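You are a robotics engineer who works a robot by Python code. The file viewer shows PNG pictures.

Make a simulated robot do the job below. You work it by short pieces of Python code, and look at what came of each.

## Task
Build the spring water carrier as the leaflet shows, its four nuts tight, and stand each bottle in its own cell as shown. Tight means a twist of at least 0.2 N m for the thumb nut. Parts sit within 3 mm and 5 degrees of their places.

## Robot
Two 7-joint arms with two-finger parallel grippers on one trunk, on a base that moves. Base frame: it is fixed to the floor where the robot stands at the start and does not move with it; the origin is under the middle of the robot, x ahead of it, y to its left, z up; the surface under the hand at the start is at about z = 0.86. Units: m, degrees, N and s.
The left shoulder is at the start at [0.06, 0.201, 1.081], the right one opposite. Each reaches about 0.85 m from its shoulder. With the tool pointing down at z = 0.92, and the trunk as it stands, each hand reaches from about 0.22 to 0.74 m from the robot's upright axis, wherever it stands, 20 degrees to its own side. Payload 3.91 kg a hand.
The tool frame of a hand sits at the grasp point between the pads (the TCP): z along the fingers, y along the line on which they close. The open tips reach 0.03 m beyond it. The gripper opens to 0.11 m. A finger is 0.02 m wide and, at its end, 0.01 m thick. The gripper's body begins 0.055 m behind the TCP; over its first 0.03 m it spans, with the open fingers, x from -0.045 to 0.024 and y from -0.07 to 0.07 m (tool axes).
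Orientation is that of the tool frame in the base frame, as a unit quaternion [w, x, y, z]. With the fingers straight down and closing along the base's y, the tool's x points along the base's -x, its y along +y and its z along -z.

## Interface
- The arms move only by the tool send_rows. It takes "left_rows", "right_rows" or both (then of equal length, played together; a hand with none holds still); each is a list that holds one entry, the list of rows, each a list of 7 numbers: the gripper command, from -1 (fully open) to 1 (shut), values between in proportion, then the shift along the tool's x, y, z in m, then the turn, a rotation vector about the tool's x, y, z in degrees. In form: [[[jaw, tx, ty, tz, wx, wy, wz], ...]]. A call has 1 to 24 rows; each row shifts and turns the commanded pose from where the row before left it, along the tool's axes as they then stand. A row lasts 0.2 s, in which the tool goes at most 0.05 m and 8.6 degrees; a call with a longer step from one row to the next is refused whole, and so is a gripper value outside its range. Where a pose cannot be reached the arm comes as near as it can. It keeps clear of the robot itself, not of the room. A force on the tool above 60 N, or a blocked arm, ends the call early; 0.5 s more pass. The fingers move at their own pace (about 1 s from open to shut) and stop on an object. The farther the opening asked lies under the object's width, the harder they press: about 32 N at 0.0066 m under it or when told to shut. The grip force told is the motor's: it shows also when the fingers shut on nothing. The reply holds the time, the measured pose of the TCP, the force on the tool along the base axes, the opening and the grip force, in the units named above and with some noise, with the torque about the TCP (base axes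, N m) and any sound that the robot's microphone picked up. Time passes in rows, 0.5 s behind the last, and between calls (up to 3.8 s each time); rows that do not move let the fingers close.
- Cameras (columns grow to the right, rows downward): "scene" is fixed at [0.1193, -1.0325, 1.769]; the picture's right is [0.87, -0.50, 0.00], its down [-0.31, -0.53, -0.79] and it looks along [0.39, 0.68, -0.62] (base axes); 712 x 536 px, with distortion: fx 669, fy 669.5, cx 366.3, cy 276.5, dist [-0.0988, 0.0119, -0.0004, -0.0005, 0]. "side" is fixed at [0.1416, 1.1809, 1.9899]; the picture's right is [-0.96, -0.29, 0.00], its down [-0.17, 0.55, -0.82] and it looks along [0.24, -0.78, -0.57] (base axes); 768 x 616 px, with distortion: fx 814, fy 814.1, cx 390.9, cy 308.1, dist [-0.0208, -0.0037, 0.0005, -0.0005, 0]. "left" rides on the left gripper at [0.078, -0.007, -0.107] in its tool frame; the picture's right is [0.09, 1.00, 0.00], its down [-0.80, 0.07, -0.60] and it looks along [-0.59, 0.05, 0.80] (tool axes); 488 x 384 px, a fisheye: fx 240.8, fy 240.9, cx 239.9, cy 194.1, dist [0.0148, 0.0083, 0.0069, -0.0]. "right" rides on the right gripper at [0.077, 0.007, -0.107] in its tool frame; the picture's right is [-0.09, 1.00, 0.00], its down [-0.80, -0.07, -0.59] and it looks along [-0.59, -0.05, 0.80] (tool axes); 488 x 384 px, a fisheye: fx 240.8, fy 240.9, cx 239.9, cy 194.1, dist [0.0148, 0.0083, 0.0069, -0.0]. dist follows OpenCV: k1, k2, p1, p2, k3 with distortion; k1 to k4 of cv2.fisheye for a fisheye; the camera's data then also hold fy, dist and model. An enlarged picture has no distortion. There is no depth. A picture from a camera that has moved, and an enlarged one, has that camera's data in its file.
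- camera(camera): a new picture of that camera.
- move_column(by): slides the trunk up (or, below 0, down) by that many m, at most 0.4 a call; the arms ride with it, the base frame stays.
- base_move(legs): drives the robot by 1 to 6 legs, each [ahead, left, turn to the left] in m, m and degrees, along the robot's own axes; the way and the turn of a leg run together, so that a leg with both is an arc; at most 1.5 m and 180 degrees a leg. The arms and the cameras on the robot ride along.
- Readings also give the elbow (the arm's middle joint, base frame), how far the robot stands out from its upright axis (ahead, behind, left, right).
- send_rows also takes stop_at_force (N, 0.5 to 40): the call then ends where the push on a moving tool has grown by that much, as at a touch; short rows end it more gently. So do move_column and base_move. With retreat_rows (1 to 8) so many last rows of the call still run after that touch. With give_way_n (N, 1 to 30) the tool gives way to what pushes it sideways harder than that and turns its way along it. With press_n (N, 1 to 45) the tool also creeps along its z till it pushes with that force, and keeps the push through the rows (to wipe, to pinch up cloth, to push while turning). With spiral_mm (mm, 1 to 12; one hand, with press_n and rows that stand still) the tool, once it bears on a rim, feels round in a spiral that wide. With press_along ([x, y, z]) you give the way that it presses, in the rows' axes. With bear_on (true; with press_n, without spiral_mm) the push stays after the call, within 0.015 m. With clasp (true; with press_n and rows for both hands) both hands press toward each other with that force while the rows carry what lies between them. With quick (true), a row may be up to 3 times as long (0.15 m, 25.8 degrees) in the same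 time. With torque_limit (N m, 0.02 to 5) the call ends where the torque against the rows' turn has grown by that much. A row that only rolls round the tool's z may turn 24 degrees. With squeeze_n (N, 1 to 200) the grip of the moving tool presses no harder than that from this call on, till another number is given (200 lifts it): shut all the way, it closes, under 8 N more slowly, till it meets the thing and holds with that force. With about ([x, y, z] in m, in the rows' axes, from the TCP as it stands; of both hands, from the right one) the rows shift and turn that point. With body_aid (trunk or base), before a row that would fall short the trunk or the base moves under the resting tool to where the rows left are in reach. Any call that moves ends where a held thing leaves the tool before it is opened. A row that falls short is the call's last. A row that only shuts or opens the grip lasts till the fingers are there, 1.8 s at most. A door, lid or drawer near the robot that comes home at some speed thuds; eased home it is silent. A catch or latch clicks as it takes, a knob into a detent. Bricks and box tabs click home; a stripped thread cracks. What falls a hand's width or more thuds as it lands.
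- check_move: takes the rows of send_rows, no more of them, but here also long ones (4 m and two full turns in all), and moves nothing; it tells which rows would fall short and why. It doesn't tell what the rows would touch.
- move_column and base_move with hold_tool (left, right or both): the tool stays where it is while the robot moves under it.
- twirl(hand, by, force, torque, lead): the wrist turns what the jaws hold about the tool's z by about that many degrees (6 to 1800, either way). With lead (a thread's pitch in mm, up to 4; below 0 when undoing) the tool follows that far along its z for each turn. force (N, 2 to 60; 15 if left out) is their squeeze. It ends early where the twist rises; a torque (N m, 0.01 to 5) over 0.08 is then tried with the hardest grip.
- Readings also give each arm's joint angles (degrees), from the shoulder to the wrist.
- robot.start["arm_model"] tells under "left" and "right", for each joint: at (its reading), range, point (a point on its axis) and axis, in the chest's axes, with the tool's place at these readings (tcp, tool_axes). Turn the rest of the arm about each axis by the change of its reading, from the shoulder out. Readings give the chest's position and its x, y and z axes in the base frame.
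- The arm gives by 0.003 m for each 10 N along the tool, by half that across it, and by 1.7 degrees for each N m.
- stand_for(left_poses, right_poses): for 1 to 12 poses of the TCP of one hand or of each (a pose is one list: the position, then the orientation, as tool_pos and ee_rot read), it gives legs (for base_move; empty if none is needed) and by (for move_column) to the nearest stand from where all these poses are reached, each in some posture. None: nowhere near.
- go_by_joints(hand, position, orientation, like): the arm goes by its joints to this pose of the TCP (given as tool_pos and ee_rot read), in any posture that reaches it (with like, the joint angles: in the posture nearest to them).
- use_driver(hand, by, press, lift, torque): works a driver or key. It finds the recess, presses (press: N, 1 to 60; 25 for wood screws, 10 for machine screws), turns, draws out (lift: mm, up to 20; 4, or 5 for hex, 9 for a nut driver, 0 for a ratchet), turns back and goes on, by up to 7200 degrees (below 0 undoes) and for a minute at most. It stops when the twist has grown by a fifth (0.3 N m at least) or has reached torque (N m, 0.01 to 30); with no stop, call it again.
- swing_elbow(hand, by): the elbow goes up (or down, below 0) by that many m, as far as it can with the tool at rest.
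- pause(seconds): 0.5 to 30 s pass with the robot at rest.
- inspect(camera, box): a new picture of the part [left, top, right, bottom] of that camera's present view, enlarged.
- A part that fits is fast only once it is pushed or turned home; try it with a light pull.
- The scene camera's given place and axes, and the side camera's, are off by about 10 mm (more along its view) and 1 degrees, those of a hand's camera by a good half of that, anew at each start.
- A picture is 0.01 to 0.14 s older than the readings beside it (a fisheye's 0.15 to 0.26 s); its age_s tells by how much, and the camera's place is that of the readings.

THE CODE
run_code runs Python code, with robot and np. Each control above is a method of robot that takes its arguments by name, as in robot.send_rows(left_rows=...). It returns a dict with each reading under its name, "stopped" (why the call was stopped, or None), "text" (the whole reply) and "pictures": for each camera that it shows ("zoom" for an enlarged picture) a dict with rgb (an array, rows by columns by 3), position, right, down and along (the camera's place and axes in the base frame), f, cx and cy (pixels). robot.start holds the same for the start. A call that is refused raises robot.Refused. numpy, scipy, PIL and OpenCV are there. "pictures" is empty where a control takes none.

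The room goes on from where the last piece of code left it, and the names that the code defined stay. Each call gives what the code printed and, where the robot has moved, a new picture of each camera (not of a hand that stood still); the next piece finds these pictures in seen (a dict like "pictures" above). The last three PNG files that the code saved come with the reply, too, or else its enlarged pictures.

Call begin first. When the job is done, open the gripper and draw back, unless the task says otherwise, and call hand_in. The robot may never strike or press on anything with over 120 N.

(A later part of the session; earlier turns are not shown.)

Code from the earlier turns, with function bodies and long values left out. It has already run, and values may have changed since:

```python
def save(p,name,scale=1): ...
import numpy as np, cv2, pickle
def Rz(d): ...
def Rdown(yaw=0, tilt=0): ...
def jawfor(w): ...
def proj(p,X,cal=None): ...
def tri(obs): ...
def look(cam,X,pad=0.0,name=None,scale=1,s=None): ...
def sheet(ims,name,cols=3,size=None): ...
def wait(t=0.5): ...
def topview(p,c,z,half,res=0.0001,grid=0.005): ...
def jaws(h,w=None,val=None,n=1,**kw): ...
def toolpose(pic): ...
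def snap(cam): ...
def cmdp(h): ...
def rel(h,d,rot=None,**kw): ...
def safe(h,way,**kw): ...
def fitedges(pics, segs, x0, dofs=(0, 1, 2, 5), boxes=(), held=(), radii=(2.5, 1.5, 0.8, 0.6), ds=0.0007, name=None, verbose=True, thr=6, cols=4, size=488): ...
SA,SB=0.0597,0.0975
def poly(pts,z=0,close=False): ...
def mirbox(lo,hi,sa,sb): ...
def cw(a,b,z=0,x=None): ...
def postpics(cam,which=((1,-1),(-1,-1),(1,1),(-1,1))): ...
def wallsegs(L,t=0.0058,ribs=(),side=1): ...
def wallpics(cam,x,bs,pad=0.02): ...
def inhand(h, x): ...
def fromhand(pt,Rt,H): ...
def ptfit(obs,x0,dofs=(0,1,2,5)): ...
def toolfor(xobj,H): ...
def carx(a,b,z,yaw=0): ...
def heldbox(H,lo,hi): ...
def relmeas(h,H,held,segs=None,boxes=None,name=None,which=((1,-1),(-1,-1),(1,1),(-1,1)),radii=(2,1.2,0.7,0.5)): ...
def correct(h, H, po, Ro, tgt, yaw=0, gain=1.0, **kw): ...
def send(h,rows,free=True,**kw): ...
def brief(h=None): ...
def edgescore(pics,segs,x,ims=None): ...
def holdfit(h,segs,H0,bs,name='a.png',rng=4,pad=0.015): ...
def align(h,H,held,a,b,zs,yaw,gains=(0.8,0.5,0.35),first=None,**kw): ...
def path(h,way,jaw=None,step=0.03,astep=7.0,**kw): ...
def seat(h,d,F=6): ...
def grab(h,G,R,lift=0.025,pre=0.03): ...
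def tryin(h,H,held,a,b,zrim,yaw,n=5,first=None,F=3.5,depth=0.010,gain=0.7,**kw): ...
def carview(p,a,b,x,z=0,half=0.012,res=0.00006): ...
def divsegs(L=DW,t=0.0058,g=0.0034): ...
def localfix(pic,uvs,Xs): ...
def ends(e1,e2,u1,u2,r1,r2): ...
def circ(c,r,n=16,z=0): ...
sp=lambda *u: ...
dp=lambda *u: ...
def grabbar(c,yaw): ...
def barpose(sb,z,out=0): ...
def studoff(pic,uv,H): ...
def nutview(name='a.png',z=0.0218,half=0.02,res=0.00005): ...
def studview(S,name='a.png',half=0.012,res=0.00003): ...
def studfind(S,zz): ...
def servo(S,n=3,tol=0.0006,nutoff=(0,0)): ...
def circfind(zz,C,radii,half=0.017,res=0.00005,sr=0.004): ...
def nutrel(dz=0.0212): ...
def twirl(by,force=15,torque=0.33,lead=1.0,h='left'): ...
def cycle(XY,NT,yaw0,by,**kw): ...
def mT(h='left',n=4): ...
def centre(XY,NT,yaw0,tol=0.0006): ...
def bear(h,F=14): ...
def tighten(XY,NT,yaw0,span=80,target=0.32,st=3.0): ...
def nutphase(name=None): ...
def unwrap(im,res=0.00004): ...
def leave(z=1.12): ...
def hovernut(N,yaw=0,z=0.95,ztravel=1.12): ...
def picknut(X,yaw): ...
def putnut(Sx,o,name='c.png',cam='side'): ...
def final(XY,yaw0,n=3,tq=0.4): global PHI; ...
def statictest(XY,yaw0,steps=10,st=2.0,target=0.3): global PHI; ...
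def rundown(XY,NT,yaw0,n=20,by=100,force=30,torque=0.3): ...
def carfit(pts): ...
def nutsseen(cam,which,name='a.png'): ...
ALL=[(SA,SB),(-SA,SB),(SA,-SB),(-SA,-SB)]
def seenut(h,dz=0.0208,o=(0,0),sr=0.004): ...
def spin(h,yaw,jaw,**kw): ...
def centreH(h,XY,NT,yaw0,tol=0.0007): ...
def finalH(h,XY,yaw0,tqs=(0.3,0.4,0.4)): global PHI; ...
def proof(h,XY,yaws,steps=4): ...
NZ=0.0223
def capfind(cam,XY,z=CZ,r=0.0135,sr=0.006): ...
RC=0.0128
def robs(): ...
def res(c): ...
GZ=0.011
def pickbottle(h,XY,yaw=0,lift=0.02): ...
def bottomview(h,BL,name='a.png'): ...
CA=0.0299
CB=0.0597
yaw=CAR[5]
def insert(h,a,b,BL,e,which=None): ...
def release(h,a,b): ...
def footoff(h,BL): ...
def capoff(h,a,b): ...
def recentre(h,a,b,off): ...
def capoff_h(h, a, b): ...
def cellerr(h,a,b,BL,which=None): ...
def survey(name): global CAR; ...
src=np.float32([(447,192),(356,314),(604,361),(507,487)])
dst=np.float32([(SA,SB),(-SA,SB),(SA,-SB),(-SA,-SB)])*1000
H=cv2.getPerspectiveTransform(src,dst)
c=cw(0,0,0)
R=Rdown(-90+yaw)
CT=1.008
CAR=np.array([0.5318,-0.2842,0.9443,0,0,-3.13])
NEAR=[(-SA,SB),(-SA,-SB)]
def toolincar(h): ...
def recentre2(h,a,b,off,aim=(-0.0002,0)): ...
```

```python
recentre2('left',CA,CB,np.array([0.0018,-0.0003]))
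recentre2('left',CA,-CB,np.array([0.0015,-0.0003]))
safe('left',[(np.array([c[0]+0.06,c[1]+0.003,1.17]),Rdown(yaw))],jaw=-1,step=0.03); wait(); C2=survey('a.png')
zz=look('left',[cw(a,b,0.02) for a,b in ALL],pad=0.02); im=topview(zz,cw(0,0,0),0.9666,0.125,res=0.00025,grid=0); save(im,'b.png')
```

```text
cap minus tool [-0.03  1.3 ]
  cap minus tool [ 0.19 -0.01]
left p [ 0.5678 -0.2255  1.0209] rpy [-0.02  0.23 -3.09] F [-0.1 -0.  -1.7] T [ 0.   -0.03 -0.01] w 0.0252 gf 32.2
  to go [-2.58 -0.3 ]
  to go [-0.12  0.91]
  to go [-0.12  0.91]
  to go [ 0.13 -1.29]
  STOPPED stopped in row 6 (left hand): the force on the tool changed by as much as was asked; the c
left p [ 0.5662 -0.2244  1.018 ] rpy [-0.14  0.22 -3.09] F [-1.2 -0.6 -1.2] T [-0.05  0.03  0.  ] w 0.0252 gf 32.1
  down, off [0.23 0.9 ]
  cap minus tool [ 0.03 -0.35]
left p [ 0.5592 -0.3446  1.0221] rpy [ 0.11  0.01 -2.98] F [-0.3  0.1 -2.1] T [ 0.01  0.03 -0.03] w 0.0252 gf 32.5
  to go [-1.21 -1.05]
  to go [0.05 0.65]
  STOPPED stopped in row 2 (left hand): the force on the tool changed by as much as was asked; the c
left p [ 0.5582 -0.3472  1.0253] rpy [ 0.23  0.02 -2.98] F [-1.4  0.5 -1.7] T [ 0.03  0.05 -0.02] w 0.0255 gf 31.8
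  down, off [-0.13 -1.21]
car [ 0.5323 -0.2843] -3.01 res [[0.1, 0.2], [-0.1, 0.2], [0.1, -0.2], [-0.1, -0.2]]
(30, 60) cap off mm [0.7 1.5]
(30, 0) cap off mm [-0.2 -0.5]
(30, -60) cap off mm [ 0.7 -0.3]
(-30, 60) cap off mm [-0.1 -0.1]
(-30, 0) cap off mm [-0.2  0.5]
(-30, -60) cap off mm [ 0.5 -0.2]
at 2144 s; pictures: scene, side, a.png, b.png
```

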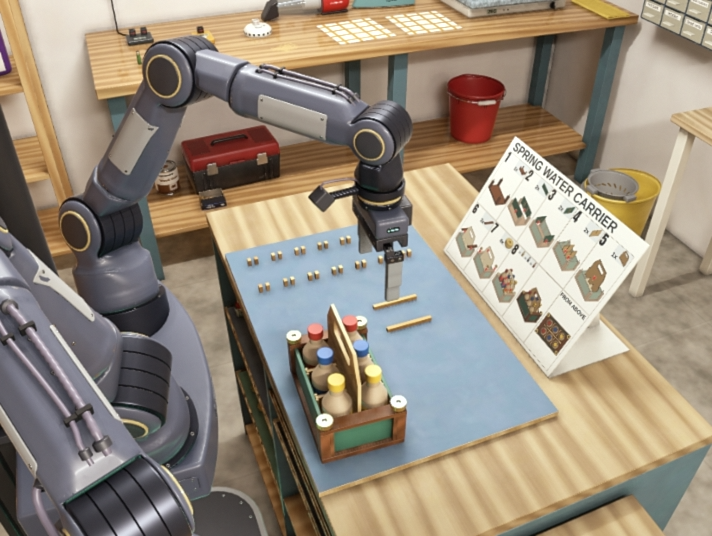

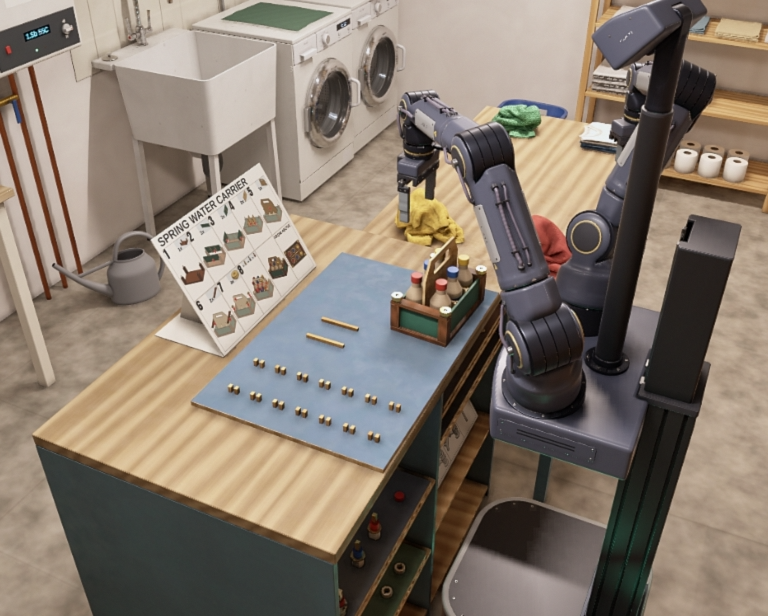

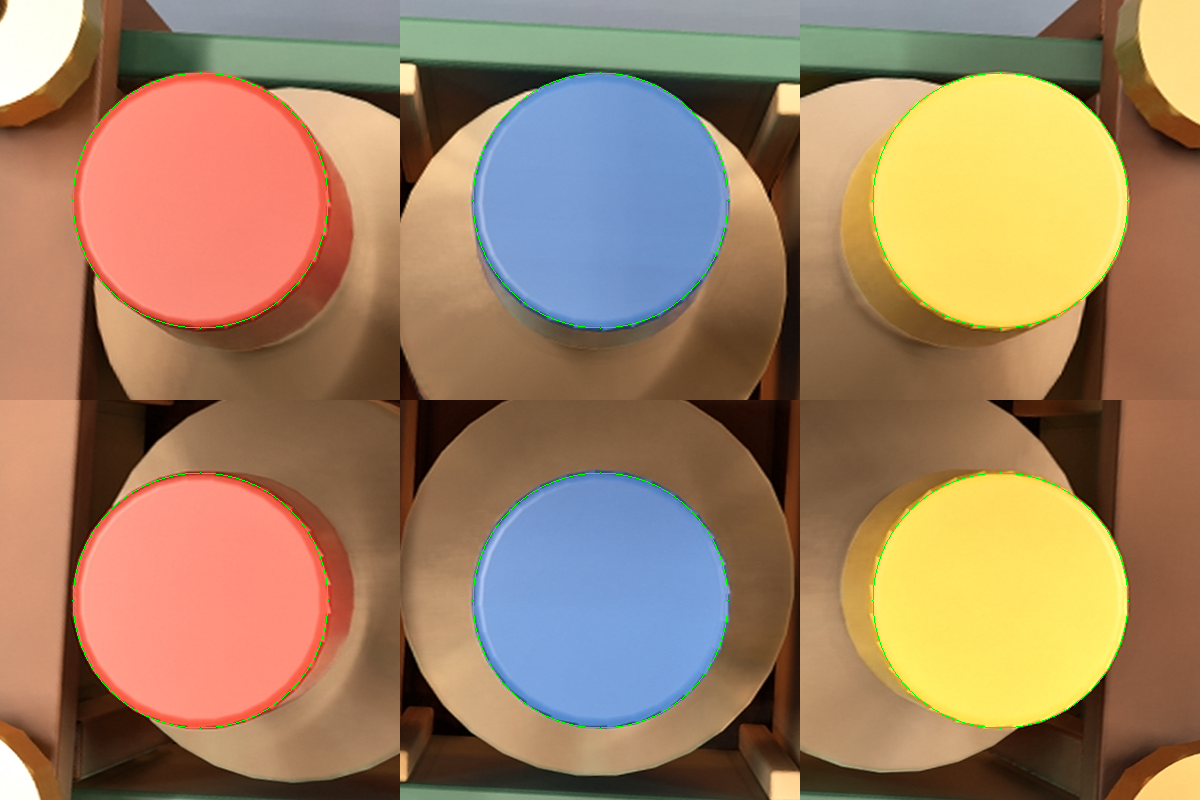

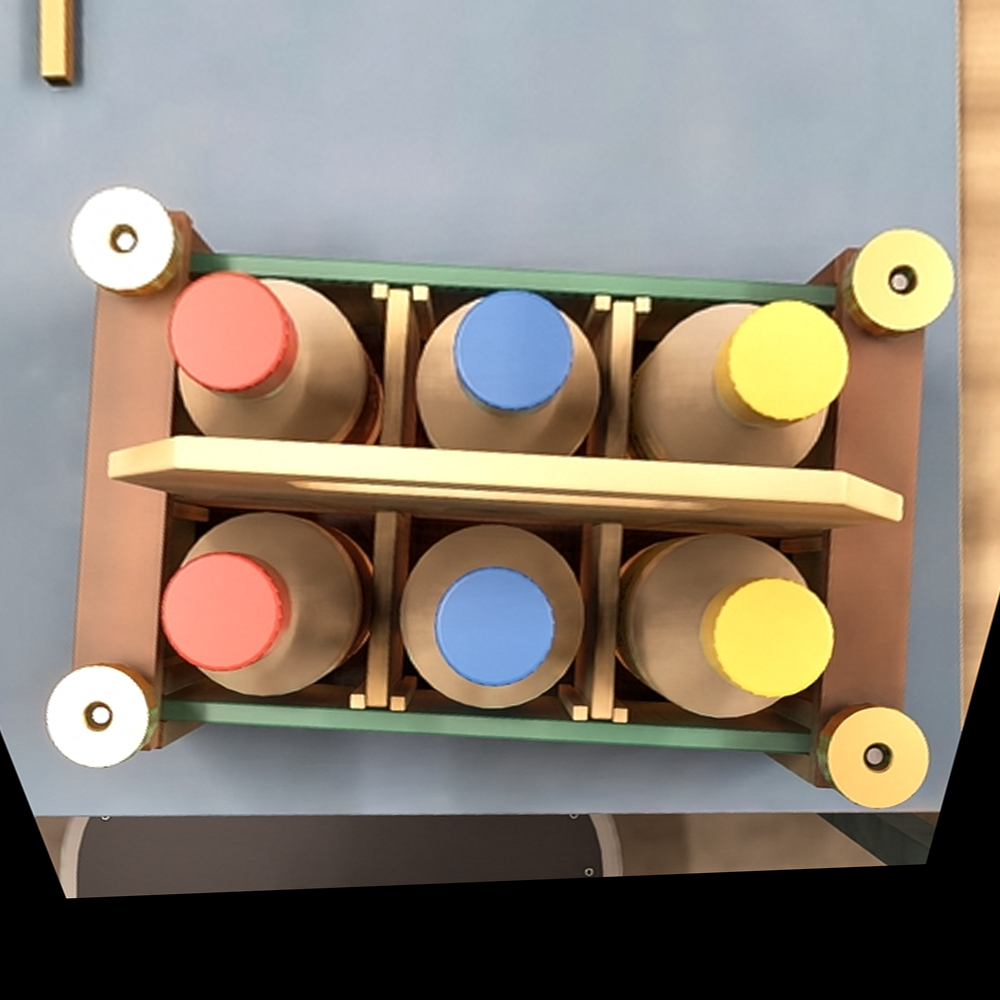

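```python
CAR=C2.copy(); ims=[]
A={}
for a in (CA,-CA):
    for b in (CB,0,-CB):
        X,im,zz=capfind('left',cw(a,b,0)[:2],z=CT,r=RC); A[(a,b)]=(zz,proj(zz,X)[0])
safe('left',[(np.array([0.58,-0.10,1.17]),Rdown(0)),(np.array([0.52,0.06,1.15]),Rdown(0))],step=0.04); wait()
for (a,b),ob in A.items():
    cam='scene'
    X,im,zz=capfind(cam,cw(a,b,0)[:2],z=CT,r=RC,sr=0.008); ims.append(im)
    Y,e=tri([ob,(zz,proj(zz,X)[0])]); print((round(a*1000),round(b*1000)),Y.round(4))
sheet(ims,'a.png',3,400)
look('scene',[cw(0,0,0.02)],pad=0.14,name='b.png',scale=1.4);look('side',[cw(0,0,0.02)],pad=0.14,name='c.png',scale=1.3);
```

```text
(30, 60) [ 0.5655 -0.2252  1.0103]
(30, 0) [ 0.5615 -0.2863  1.0101]
(30, -60) [ 0.5593 -0.3453  1.01  ]
(-30, 60) [ 0.5055 -0.2237  1.0103]
(-30, 0) [ 0.5023 -0.2822  1.0102]
(-30, -60) [ 0.4999 -0.342   1.0102]
at 2147 s; pictures: scene, left, side, a.png, b.png, c.png
```

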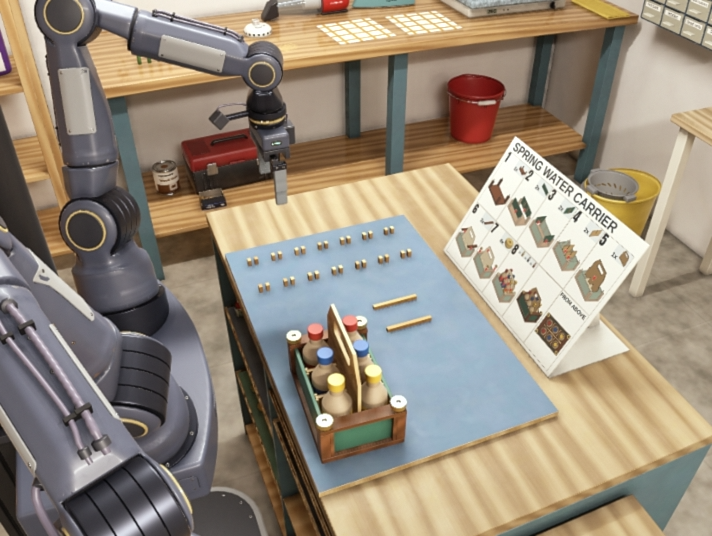

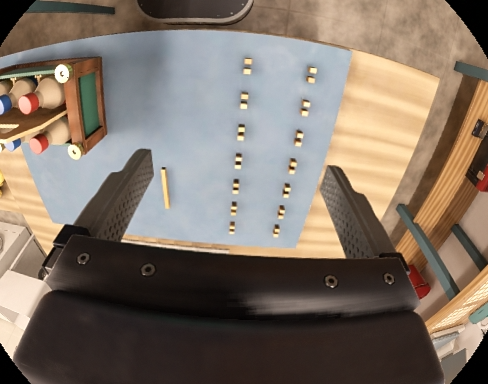

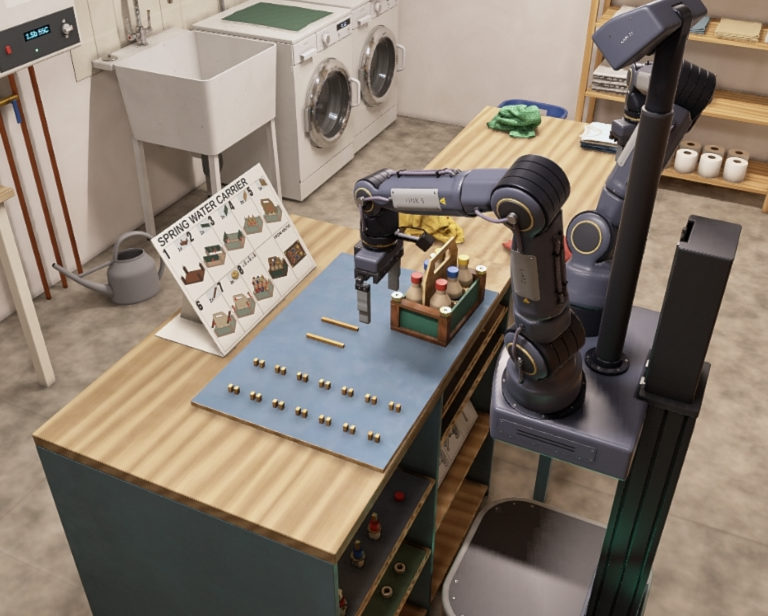

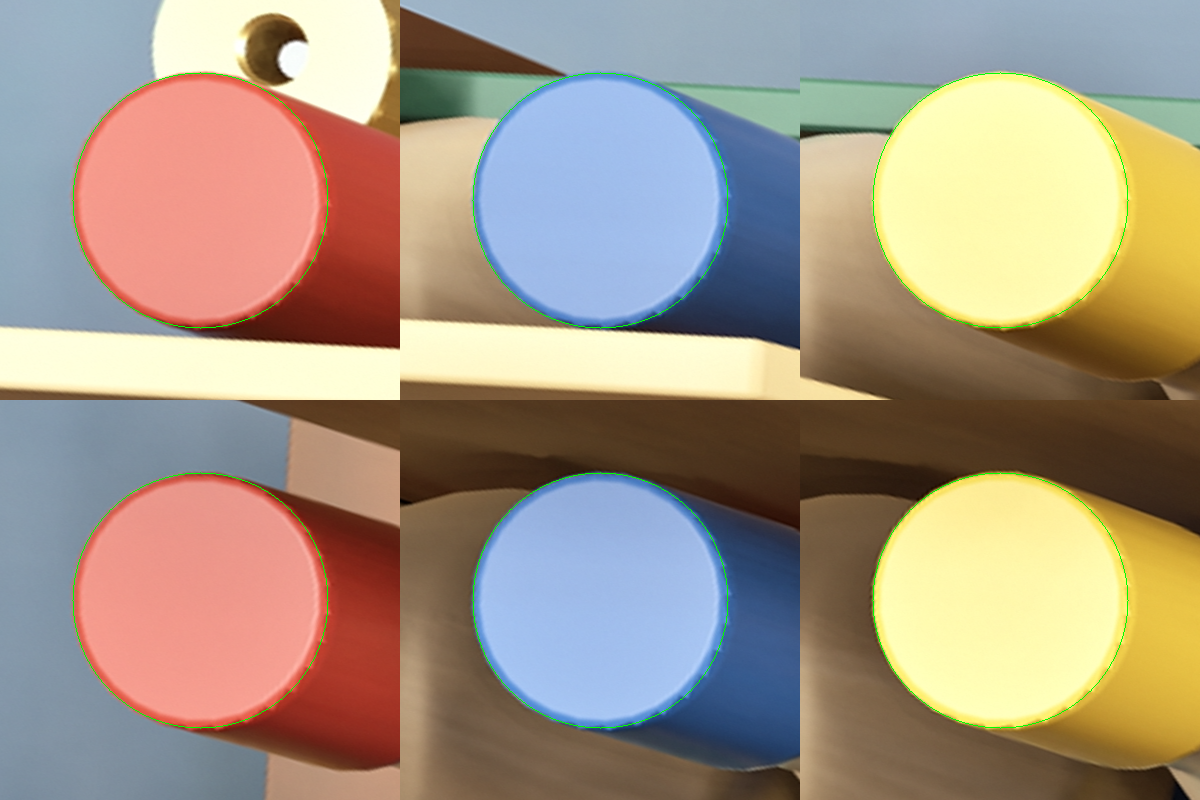

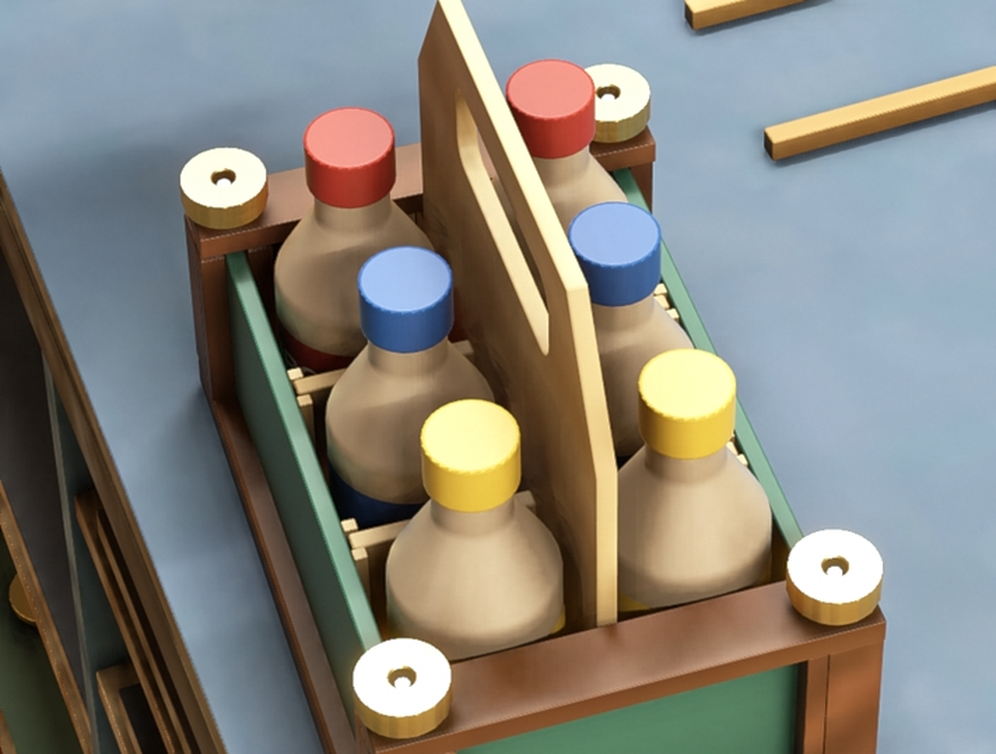

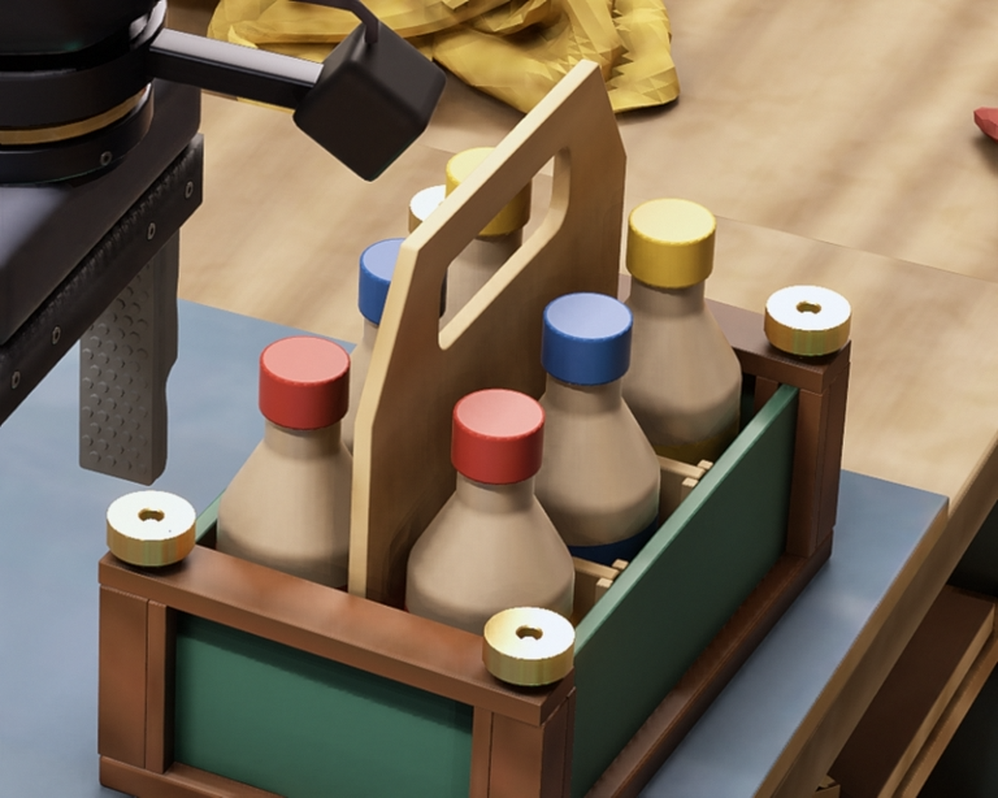

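```python
jaws('right',val=-1)
safe('left',[(np.array([0.46,0.18,1.17]),Rdown(15))],jaw=-1,step=0.04); wait(2); brief()
look('side',[cw(0,0,0.02)],pad=0.14,name='c.png',scale=1.2);
```

```text
left p [0.4629 0.1803 1.1679] rpy [ 0.11 -0.12 15.04] F [-1.   0.7  0.8] T [-0.01  0.03 -0.01] w 0.1101 gf 0.1
right p [ 0.2203 -0.7199  1.1538] rpy [  0.15  -0.05 -44.99] F [-0.7  0.3 -0.1] T [-0.02 -0.03  0.  ] w 0.11 gf 0.0
at 2152 s; pictures: scene, right, left, side, c.png
```

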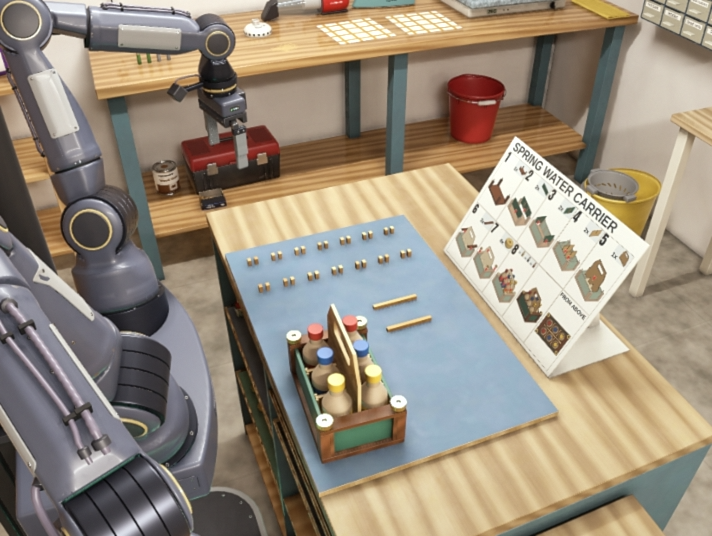

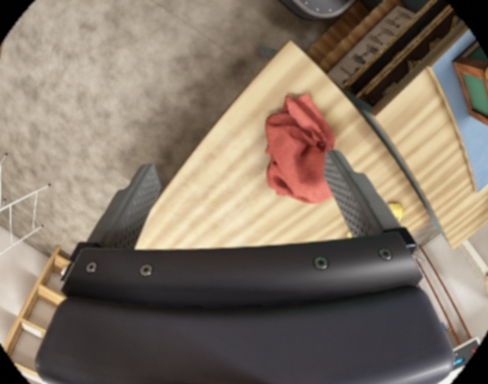

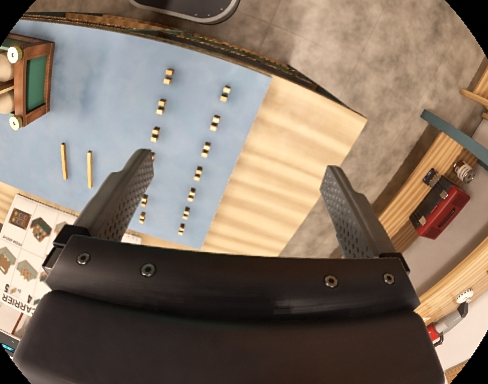

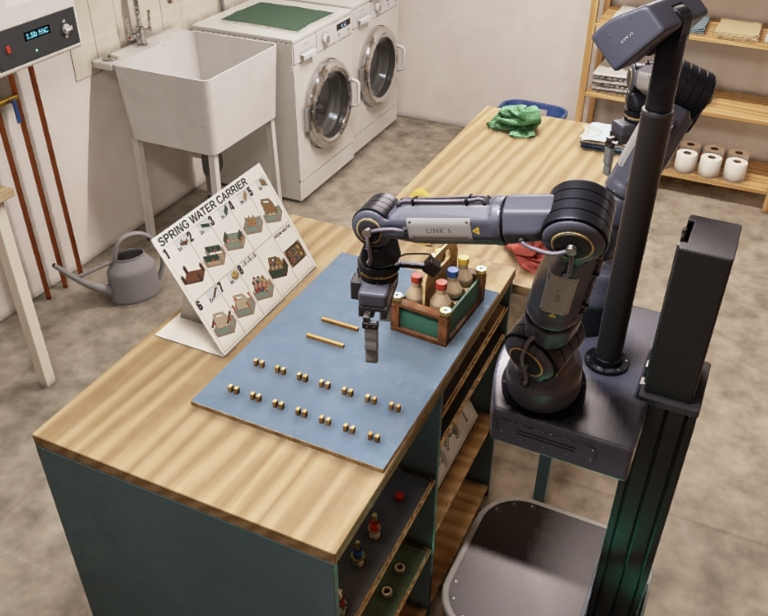

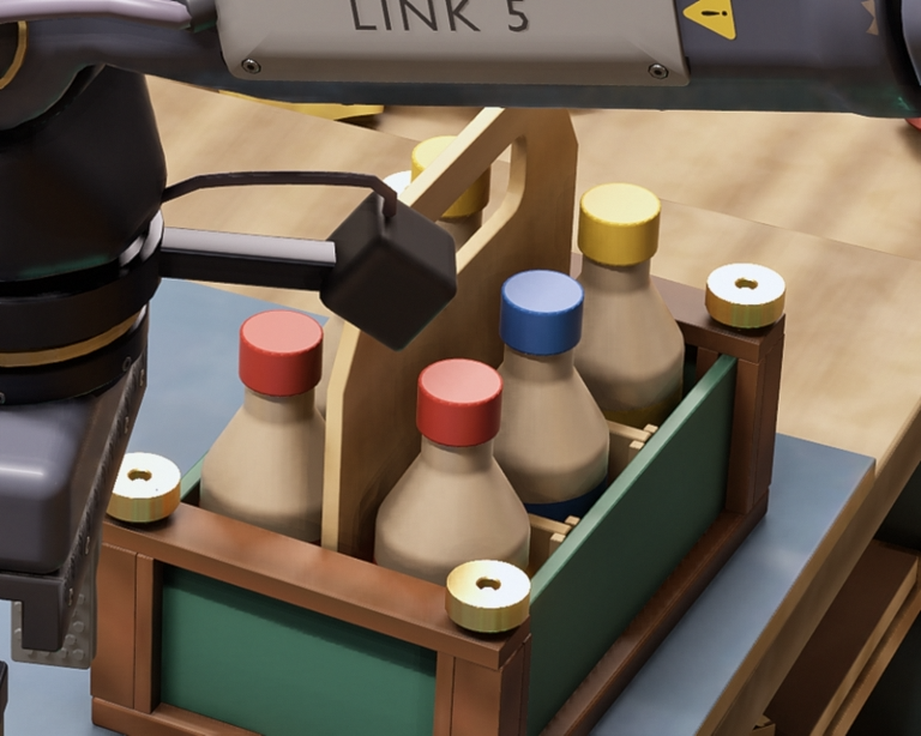

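Request:
hand_in()

```text
Handed in.
```

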